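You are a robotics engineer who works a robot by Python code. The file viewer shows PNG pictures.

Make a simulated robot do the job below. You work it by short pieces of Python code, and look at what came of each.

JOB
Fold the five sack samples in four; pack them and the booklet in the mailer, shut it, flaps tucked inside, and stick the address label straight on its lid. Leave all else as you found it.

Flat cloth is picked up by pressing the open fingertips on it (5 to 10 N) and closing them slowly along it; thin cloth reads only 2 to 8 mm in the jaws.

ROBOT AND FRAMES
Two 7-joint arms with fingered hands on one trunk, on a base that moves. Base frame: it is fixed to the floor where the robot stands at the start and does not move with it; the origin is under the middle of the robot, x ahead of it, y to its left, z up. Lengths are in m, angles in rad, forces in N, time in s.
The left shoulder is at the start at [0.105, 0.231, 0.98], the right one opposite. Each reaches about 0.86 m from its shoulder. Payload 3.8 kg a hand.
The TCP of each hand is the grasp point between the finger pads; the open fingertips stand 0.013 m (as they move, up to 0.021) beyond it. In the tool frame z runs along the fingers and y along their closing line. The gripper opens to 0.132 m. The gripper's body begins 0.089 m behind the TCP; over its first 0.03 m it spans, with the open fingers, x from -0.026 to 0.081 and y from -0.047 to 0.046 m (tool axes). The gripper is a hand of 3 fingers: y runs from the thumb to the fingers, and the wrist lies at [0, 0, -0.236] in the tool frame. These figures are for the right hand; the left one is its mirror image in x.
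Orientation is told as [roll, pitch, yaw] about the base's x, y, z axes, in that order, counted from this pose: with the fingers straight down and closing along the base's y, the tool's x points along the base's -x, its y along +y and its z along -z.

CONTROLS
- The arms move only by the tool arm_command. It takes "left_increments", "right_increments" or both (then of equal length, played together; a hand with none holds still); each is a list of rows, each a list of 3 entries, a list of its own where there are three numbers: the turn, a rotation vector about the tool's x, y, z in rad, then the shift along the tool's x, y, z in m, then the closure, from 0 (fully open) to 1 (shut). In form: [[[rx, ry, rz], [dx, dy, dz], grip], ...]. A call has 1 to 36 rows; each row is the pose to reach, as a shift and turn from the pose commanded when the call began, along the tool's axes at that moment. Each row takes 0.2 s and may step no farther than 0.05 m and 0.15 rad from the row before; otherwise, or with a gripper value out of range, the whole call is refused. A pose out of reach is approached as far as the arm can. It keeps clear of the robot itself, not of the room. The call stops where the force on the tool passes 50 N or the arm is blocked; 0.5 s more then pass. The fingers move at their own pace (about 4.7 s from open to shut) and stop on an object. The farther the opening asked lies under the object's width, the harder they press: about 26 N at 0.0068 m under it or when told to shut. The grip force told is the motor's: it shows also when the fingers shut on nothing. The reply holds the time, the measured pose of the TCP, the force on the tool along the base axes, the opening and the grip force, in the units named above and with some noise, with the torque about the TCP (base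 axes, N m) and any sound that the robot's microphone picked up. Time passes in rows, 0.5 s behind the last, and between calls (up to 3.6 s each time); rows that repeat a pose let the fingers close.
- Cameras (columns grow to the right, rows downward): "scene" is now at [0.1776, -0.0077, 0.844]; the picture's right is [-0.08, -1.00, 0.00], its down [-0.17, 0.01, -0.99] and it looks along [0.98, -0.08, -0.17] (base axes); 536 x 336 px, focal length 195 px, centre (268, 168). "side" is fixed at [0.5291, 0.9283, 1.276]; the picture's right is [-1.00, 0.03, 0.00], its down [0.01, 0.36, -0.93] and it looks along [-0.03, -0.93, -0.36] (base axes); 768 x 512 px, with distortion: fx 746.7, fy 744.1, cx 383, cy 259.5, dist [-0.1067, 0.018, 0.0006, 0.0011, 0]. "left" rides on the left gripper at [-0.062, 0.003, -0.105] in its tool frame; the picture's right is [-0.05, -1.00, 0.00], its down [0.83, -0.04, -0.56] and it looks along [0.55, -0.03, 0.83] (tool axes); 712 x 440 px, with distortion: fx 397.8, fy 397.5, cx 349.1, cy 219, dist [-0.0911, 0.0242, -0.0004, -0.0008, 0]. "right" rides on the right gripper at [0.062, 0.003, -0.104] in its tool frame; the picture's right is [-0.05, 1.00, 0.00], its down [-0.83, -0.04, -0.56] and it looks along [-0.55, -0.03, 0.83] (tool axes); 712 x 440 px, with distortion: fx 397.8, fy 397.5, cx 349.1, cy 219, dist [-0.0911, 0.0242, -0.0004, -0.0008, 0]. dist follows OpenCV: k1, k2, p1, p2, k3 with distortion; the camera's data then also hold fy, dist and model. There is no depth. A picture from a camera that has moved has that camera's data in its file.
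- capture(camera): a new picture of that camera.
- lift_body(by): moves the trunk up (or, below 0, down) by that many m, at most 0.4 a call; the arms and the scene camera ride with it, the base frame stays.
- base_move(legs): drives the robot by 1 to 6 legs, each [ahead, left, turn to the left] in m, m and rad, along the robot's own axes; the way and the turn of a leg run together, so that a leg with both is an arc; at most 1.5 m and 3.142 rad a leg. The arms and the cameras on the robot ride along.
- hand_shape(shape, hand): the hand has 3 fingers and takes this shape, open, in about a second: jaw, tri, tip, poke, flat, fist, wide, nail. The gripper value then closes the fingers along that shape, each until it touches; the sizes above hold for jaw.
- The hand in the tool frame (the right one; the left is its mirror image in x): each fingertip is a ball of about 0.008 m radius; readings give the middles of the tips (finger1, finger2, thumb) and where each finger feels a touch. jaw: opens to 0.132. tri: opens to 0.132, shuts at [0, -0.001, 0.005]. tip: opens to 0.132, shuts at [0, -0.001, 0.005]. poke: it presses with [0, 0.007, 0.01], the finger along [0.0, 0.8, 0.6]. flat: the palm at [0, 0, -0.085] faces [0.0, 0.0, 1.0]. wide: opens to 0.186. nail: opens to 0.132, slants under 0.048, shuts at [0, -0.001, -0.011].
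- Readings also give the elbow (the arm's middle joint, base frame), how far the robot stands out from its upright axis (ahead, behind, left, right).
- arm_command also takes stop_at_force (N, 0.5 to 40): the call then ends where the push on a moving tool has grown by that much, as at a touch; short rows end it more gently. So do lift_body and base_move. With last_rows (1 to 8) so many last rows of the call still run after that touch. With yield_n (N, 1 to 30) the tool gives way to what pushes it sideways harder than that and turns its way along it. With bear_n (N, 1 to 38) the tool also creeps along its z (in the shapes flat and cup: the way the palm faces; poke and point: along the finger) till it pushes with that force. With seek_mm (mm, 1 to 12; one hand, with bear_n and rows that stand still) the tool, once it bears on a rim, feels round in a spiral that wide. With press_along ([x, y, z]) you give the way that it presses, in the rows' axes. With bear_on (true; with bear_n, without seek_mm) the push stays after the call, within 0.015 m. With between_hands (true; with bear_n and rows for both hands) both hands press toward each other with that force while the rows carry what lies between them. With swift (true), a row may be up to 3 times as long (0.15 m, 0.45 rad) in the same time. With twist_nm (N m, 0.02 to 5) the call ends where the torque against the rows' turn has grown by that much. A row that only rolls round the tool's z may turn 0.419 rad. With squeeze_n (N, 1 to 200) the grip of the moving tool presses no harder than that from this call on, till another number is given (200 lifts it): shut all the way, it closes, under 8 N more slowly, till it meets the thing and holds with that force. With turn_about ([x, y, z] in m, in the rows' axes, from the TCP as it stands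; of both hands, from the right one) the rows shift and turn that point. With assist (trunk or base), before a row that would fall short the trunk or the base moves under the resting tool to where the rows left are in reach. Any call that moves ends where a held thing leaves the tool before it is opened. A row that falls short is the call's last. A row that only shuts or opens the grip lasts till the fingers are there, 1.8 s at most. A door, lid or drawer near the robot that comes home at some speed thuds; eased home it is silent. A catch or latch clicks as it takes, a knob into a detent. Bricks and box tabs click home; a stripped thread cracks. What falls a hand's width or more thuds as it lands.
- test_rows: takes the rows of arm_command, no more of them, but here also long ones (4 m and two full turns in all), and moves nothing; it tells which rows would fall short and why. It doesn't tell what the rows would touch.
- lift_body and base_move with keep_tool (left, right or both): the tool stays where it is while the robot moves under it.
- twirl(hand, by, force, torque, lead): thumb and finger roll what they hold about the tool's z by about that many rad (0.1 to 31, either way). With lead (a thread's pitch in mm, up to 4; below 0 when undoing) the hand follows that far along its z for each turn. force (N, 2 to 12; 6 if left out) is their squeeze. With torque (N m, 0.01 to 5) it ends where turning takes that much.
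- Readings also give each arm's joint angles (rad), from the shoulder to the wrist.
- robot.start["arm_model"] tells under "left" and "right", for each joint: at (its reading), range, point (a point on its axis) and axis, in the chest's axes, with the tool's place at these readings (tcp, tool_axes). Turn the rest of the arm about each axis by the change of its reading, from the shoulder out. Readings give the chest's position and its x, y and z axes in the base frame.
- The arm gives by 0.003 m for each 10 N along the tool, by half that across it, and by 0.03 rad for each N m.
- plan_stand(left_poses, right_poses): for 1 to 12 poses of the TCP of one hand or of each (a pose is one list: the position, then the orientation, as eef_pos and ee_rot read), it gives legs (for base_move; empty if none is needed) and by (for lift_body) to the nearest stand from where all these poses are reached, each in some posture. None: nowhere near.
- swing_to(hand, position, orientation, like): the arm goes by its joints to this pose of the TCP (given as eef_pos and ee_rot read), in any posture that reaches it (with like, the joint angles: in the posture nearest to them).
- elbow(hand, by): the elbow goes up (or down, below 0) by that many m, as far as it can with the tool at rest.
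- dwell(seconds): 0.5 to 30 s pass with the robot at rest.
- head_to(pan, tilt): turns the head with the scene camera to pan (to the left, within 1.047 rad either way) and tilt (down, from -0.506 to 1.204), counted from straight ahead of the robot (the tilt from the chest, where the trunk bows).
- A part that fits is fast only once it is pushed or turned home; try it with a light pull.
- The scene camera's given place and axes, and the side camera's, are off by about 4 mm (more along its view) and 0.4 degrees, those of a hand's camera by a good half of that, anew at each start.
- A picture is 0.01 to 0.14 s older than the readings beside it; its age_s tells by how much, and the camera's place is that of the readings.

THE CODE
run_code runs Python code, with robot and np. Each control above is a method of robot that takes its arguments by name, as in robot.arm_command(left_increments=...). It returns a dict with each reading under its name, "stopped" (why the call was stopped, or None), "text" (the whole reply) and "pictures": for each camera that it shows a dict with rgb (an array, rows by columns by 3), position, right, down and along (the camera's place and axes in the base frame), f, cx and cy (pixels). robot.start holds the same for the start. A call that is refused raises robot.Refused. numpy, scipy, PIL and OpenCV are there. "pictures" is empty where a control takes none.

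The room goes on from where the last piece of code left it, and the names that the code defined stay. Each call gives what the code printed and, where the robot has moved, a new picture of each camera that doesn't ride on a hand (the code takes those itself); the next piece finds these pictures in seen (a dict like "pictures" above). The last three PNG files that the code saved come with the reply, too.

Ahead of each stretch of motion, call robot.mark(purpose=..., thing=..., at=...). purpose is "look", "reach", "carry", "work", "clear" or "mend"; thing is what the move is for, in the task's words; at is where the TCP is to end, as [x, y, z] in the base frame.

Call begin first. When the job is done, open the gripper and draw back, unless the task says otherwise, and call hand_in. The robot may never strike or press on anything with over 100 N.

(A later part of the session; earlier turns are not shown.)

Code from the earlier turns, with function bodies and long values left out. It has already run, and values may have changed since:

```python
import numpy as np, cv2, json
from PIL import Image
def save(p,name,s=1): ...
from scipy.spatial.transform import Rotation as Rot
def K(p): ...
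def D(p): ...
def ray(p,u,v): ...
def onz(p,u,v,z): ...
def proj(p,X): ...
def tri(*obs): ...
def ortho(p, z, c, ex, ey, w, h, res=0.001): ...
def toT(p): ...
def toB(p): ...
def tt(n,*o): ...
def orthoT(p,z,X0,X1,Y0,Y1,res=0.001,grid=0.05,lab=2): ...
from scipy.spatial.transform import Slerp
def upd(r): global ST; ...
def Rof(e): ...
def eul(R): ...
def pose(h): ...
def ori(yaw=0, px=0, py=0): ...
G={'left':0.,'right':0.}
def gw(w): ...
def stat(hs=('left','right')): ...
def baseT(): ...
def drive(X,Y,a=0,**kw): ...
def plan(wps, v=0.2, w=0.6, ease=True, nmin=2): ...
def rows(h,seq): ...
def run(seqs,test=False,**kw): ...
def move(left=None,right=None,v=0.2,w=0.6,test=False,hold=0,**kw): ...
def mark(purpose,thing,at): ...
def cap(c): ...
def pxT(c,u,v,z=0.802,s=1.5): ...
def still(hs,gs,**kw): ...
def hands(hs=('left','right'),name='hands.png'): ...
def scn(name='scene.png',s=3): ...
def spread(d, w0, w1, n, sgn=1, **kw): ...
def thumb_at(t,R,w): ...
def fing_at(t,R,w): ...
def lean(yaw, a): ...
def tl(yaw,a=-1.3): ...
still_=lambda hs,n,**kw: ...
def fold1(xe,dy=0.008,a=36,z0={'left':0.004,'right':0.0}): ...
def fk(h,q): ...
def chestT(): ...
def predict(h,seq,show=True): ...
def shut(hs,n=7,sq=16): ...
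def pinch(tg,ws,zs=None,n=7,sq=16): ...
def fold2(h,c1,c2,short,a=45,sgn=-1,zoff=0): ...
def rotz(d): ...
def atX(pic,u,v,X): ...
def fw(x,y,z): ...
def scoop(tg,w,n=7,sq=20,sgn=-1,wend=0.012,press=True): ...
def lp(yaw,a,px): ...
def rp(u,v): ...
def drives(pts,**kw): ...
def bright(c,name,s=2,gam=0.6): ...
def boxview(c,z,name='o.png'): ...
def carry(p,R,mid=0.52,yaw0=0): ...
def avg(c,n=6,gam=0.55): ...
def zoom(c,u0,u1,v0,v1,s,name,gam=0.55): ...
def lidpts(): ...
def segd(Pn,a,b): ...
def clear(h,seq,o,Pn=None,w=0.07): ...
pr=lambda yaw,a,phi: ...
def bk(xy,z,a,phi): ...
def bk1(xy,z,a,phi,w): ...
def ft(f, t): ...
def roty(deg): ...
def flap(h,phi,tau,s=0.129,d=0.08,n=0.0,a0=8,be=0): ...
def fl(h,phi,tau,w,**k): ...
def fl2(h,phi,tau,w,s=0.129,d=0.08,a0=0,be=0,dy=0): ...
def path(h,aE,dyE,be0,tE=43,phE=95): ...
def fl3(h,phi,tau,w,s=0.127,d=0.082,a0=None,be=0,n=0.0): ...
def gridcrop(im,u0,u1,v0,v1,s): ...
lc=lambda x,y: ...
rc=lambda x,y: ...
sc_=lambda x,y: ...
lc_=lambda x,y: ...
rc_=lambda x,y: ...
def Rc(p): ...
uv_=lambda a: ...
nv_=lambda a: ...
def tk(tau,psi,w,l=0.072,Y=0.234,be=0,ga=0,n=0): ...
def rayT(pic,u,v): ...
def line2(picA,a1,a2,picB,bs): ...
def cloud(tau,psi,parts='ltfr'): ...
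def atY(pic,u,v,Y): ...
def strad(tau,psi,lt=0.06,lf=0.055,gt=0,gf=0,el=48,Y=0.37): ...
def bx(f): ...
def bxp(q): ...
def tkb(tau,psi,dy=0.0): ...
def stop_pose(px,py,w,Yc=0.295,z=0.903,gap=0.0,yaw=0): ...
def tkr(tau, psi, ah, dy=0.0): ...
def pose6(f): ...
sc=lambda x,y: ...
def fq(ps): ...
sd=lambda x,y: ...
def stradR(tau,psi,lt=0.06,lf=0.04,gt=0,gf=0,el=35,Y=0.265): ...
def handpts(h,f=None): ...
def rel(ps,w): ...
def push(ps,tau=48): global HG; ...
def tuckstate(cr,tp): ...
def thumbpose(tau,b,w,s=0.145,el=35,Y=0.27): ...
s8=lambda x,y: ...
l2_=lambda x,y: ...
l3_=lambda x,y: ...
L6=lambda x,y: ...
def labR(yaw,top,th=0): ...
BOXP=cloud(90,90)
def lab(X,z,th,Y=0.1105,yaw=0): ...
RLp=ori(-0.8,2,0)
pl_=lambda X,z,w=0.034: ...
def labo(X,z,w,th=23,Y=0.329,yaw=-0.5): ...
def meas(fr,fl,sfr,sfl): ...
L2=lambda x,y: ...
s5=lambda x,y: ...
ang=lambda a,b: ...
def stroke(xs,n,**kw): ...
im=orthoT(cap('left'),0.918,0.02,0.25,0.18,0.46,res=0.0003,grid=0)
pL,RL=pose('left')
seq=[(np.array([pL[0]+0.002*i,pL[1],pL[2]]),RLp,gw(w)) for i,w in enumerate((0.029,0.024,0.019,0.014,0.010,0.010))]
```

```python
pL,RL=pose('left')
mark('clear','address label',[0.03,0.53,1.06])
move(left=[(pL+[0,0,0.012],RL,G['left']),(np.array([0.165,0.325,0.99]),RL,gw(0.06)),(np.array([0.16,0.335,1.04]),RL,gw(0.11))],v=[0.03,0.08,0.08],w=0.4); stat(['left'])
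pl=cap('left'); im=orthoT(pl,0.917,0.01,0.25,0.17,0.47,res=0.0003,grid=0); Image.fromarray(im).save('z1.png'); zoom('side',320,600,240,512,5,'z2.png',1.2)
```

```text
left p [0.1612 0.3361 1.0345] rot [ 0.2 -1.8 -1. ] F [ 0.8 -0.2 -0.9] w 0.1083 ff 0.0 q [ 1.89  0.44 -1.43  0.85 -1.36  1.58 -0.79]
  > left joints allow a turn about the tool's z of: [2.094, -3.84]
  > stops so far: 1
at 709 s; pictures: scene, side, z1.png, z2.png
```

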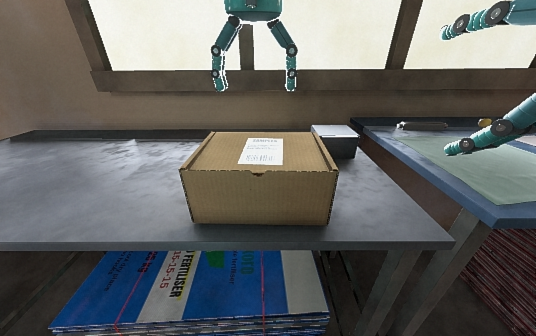

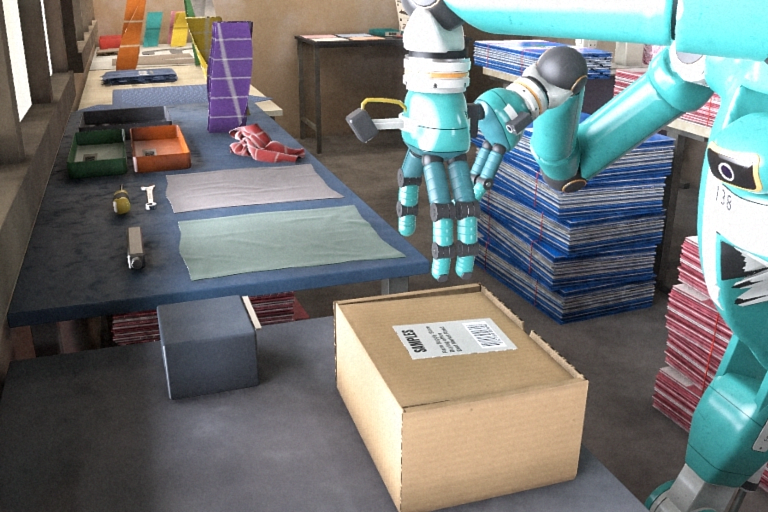

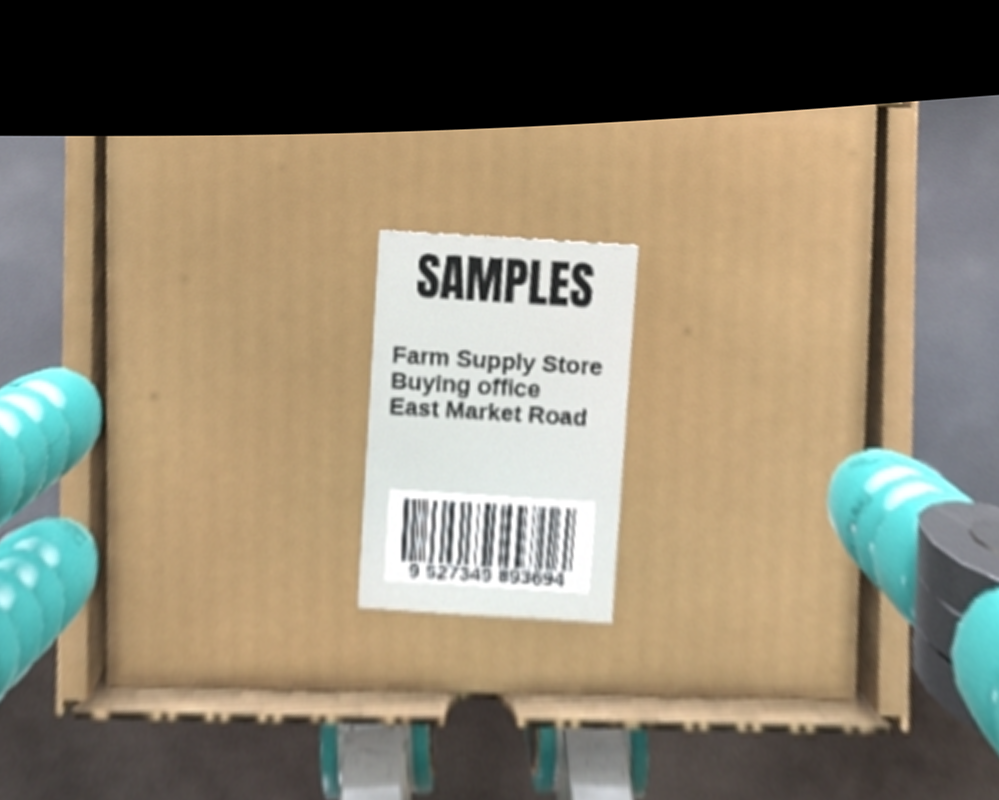

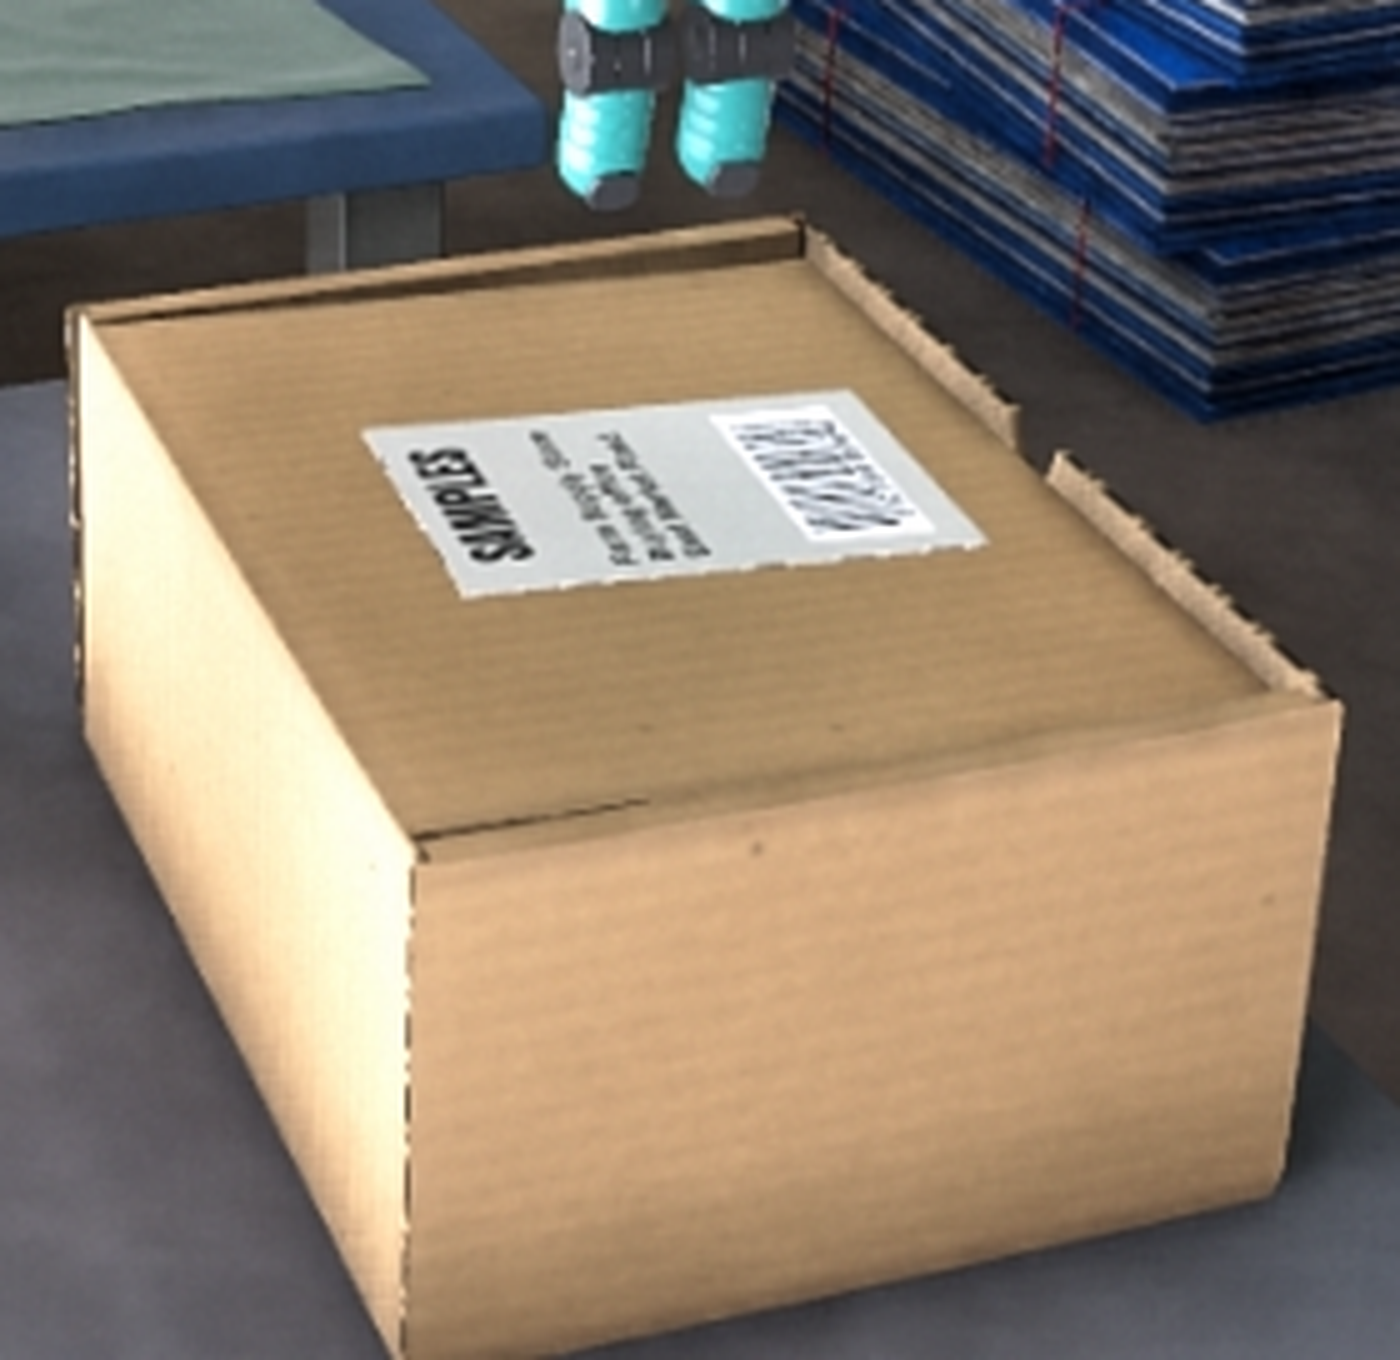

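```python
pL,RL=pose('left'); Rz=ori(-10,25,0)
wl=[(np.array([0.11,0.44,1.06]),Slerp([0,1],Rot.from_matrix([RL,Rz]))(0.5).as_matrix(),0.0),(np.array([0.05,0.56,1.05]),Rz,0.0)]
s=plan({'left':wl},0.14,0.5); o=predict('left',s['left'],False); print(o[-1],clear('left',s['left'],o,BOXP).min(0).round(3))
mark('clear','mailer',wl[-1][0])
run(s); stat()
scn(); save(cap('side'),'z1.png',2); save(robot.start['pictures']['side'],'z2.png',2)
```

```text
(array([ 1.7836,  1.4513, -1.4402,  2.1426, -1.693 ,  1.2545, -0.6103]), array([-0.2224,  0.8031,  1.2897]), array([-0.0499,  0.56  ,  1.2642]), np.float64(1.3081240884229243e-06)) [0.31  0.212 0.197 0.209 0.105 0.   ]
left p [0.0502 0.5601 1.0501] rot [  4.7 -24.7 -11. ] F [ 1.5  0.8 -1.2] w 0.1308 ff 0.1 q [ 1.79  1.45 -1.44  2.14 -1.69  1.26 -0.61]
right p [0.0416 0.0709 1.0301] rot [-60.3   0.3 100. ] F [ 0.7  0.8 -0.3] w 0.1314 ff 0.1 q [ 0.4   0.76 -0.05  2.51  0.48 -1.49 -2.55]
  > left joints allow a turn about the tool's z of: [2.269, -3.491]
  > stops so far: 1
at 713 s; pictures: scene, side, scene.png, z1.png, z2.png
```

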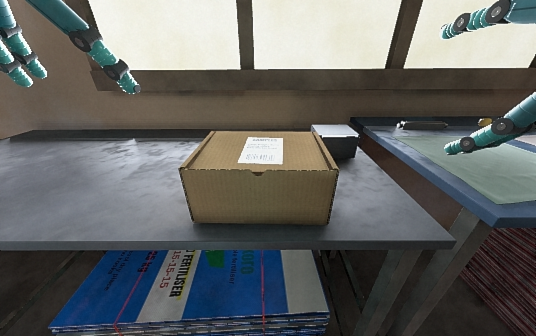

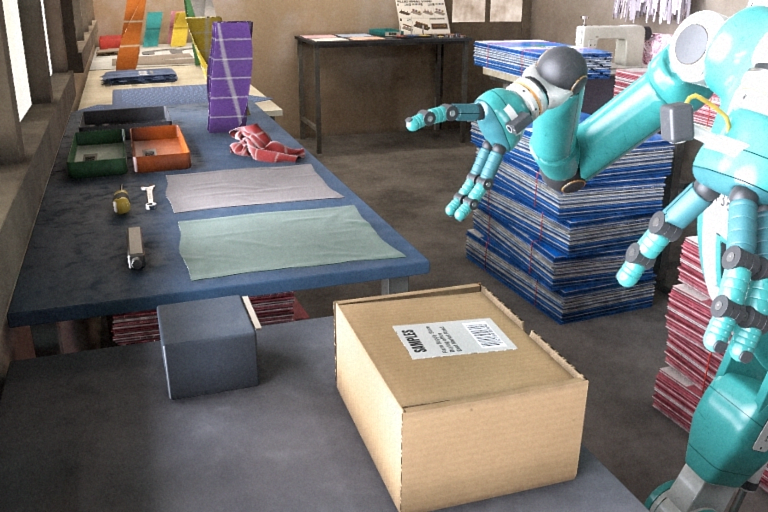

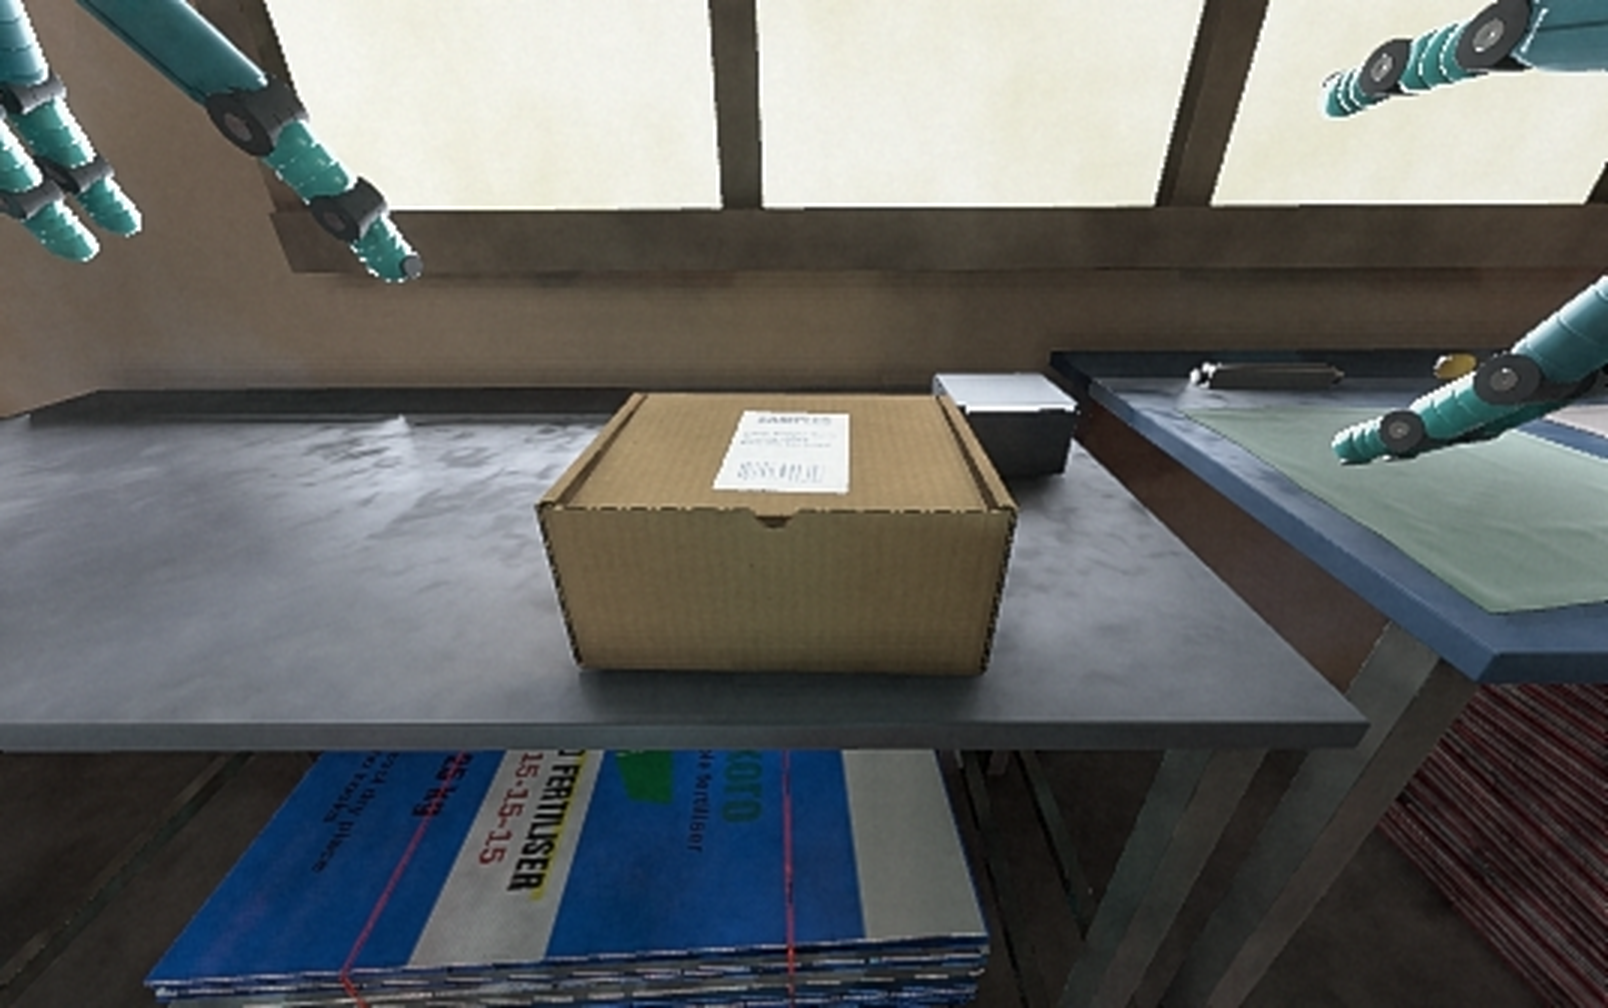

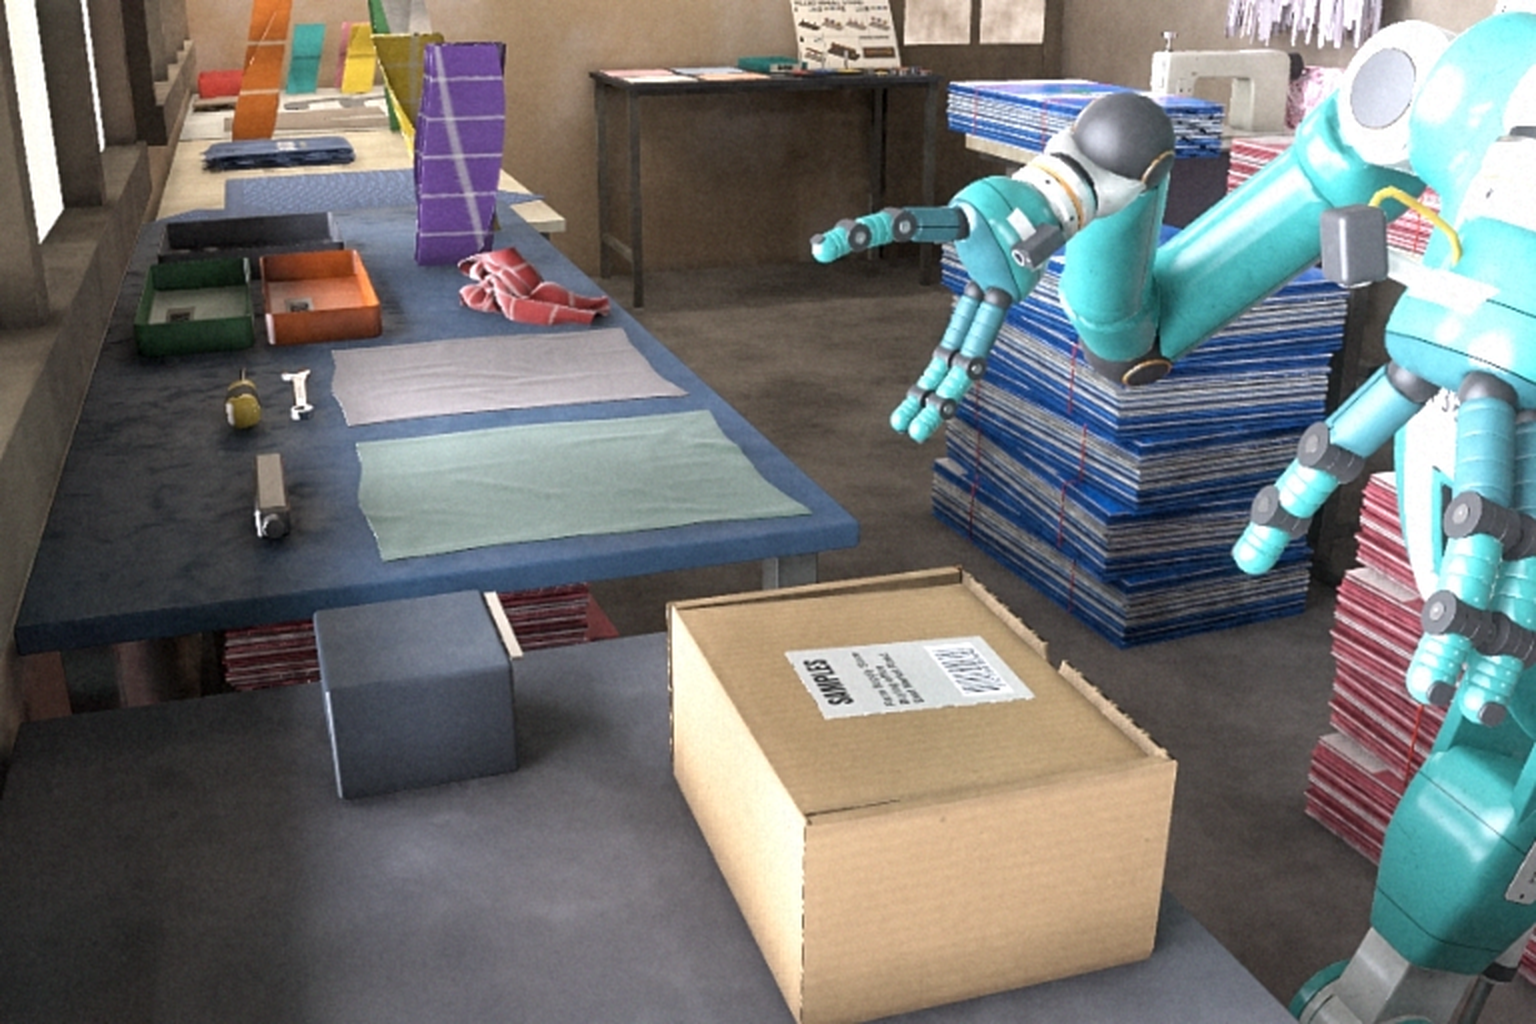

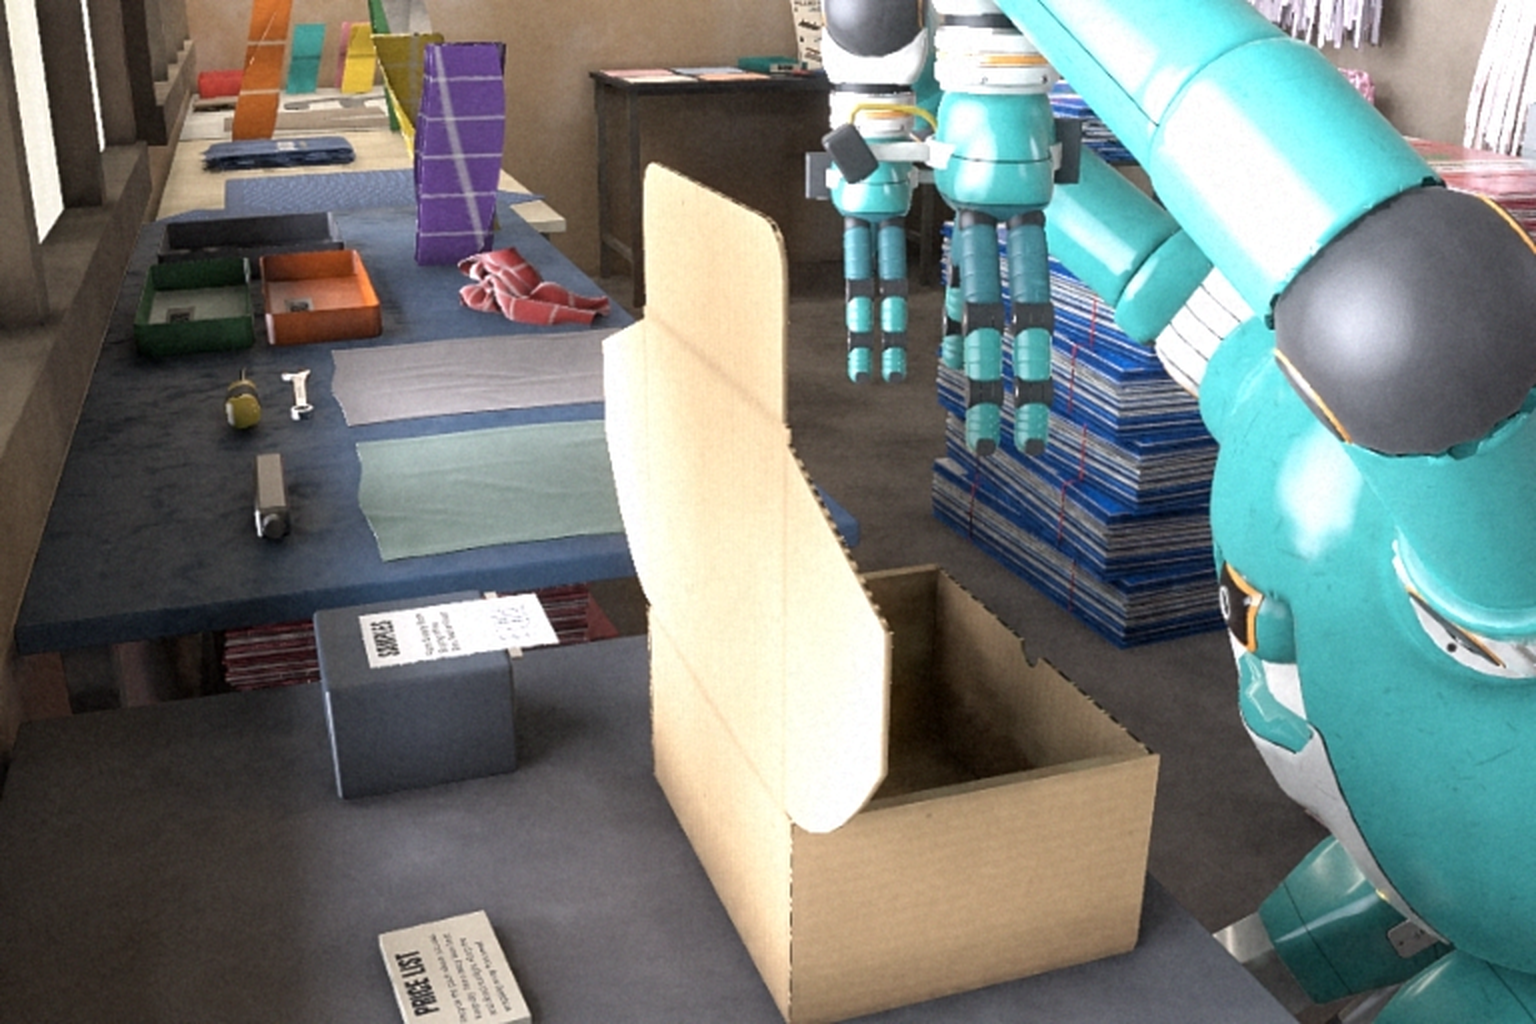

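Request:
hand_in()

```text
Handed in.
```

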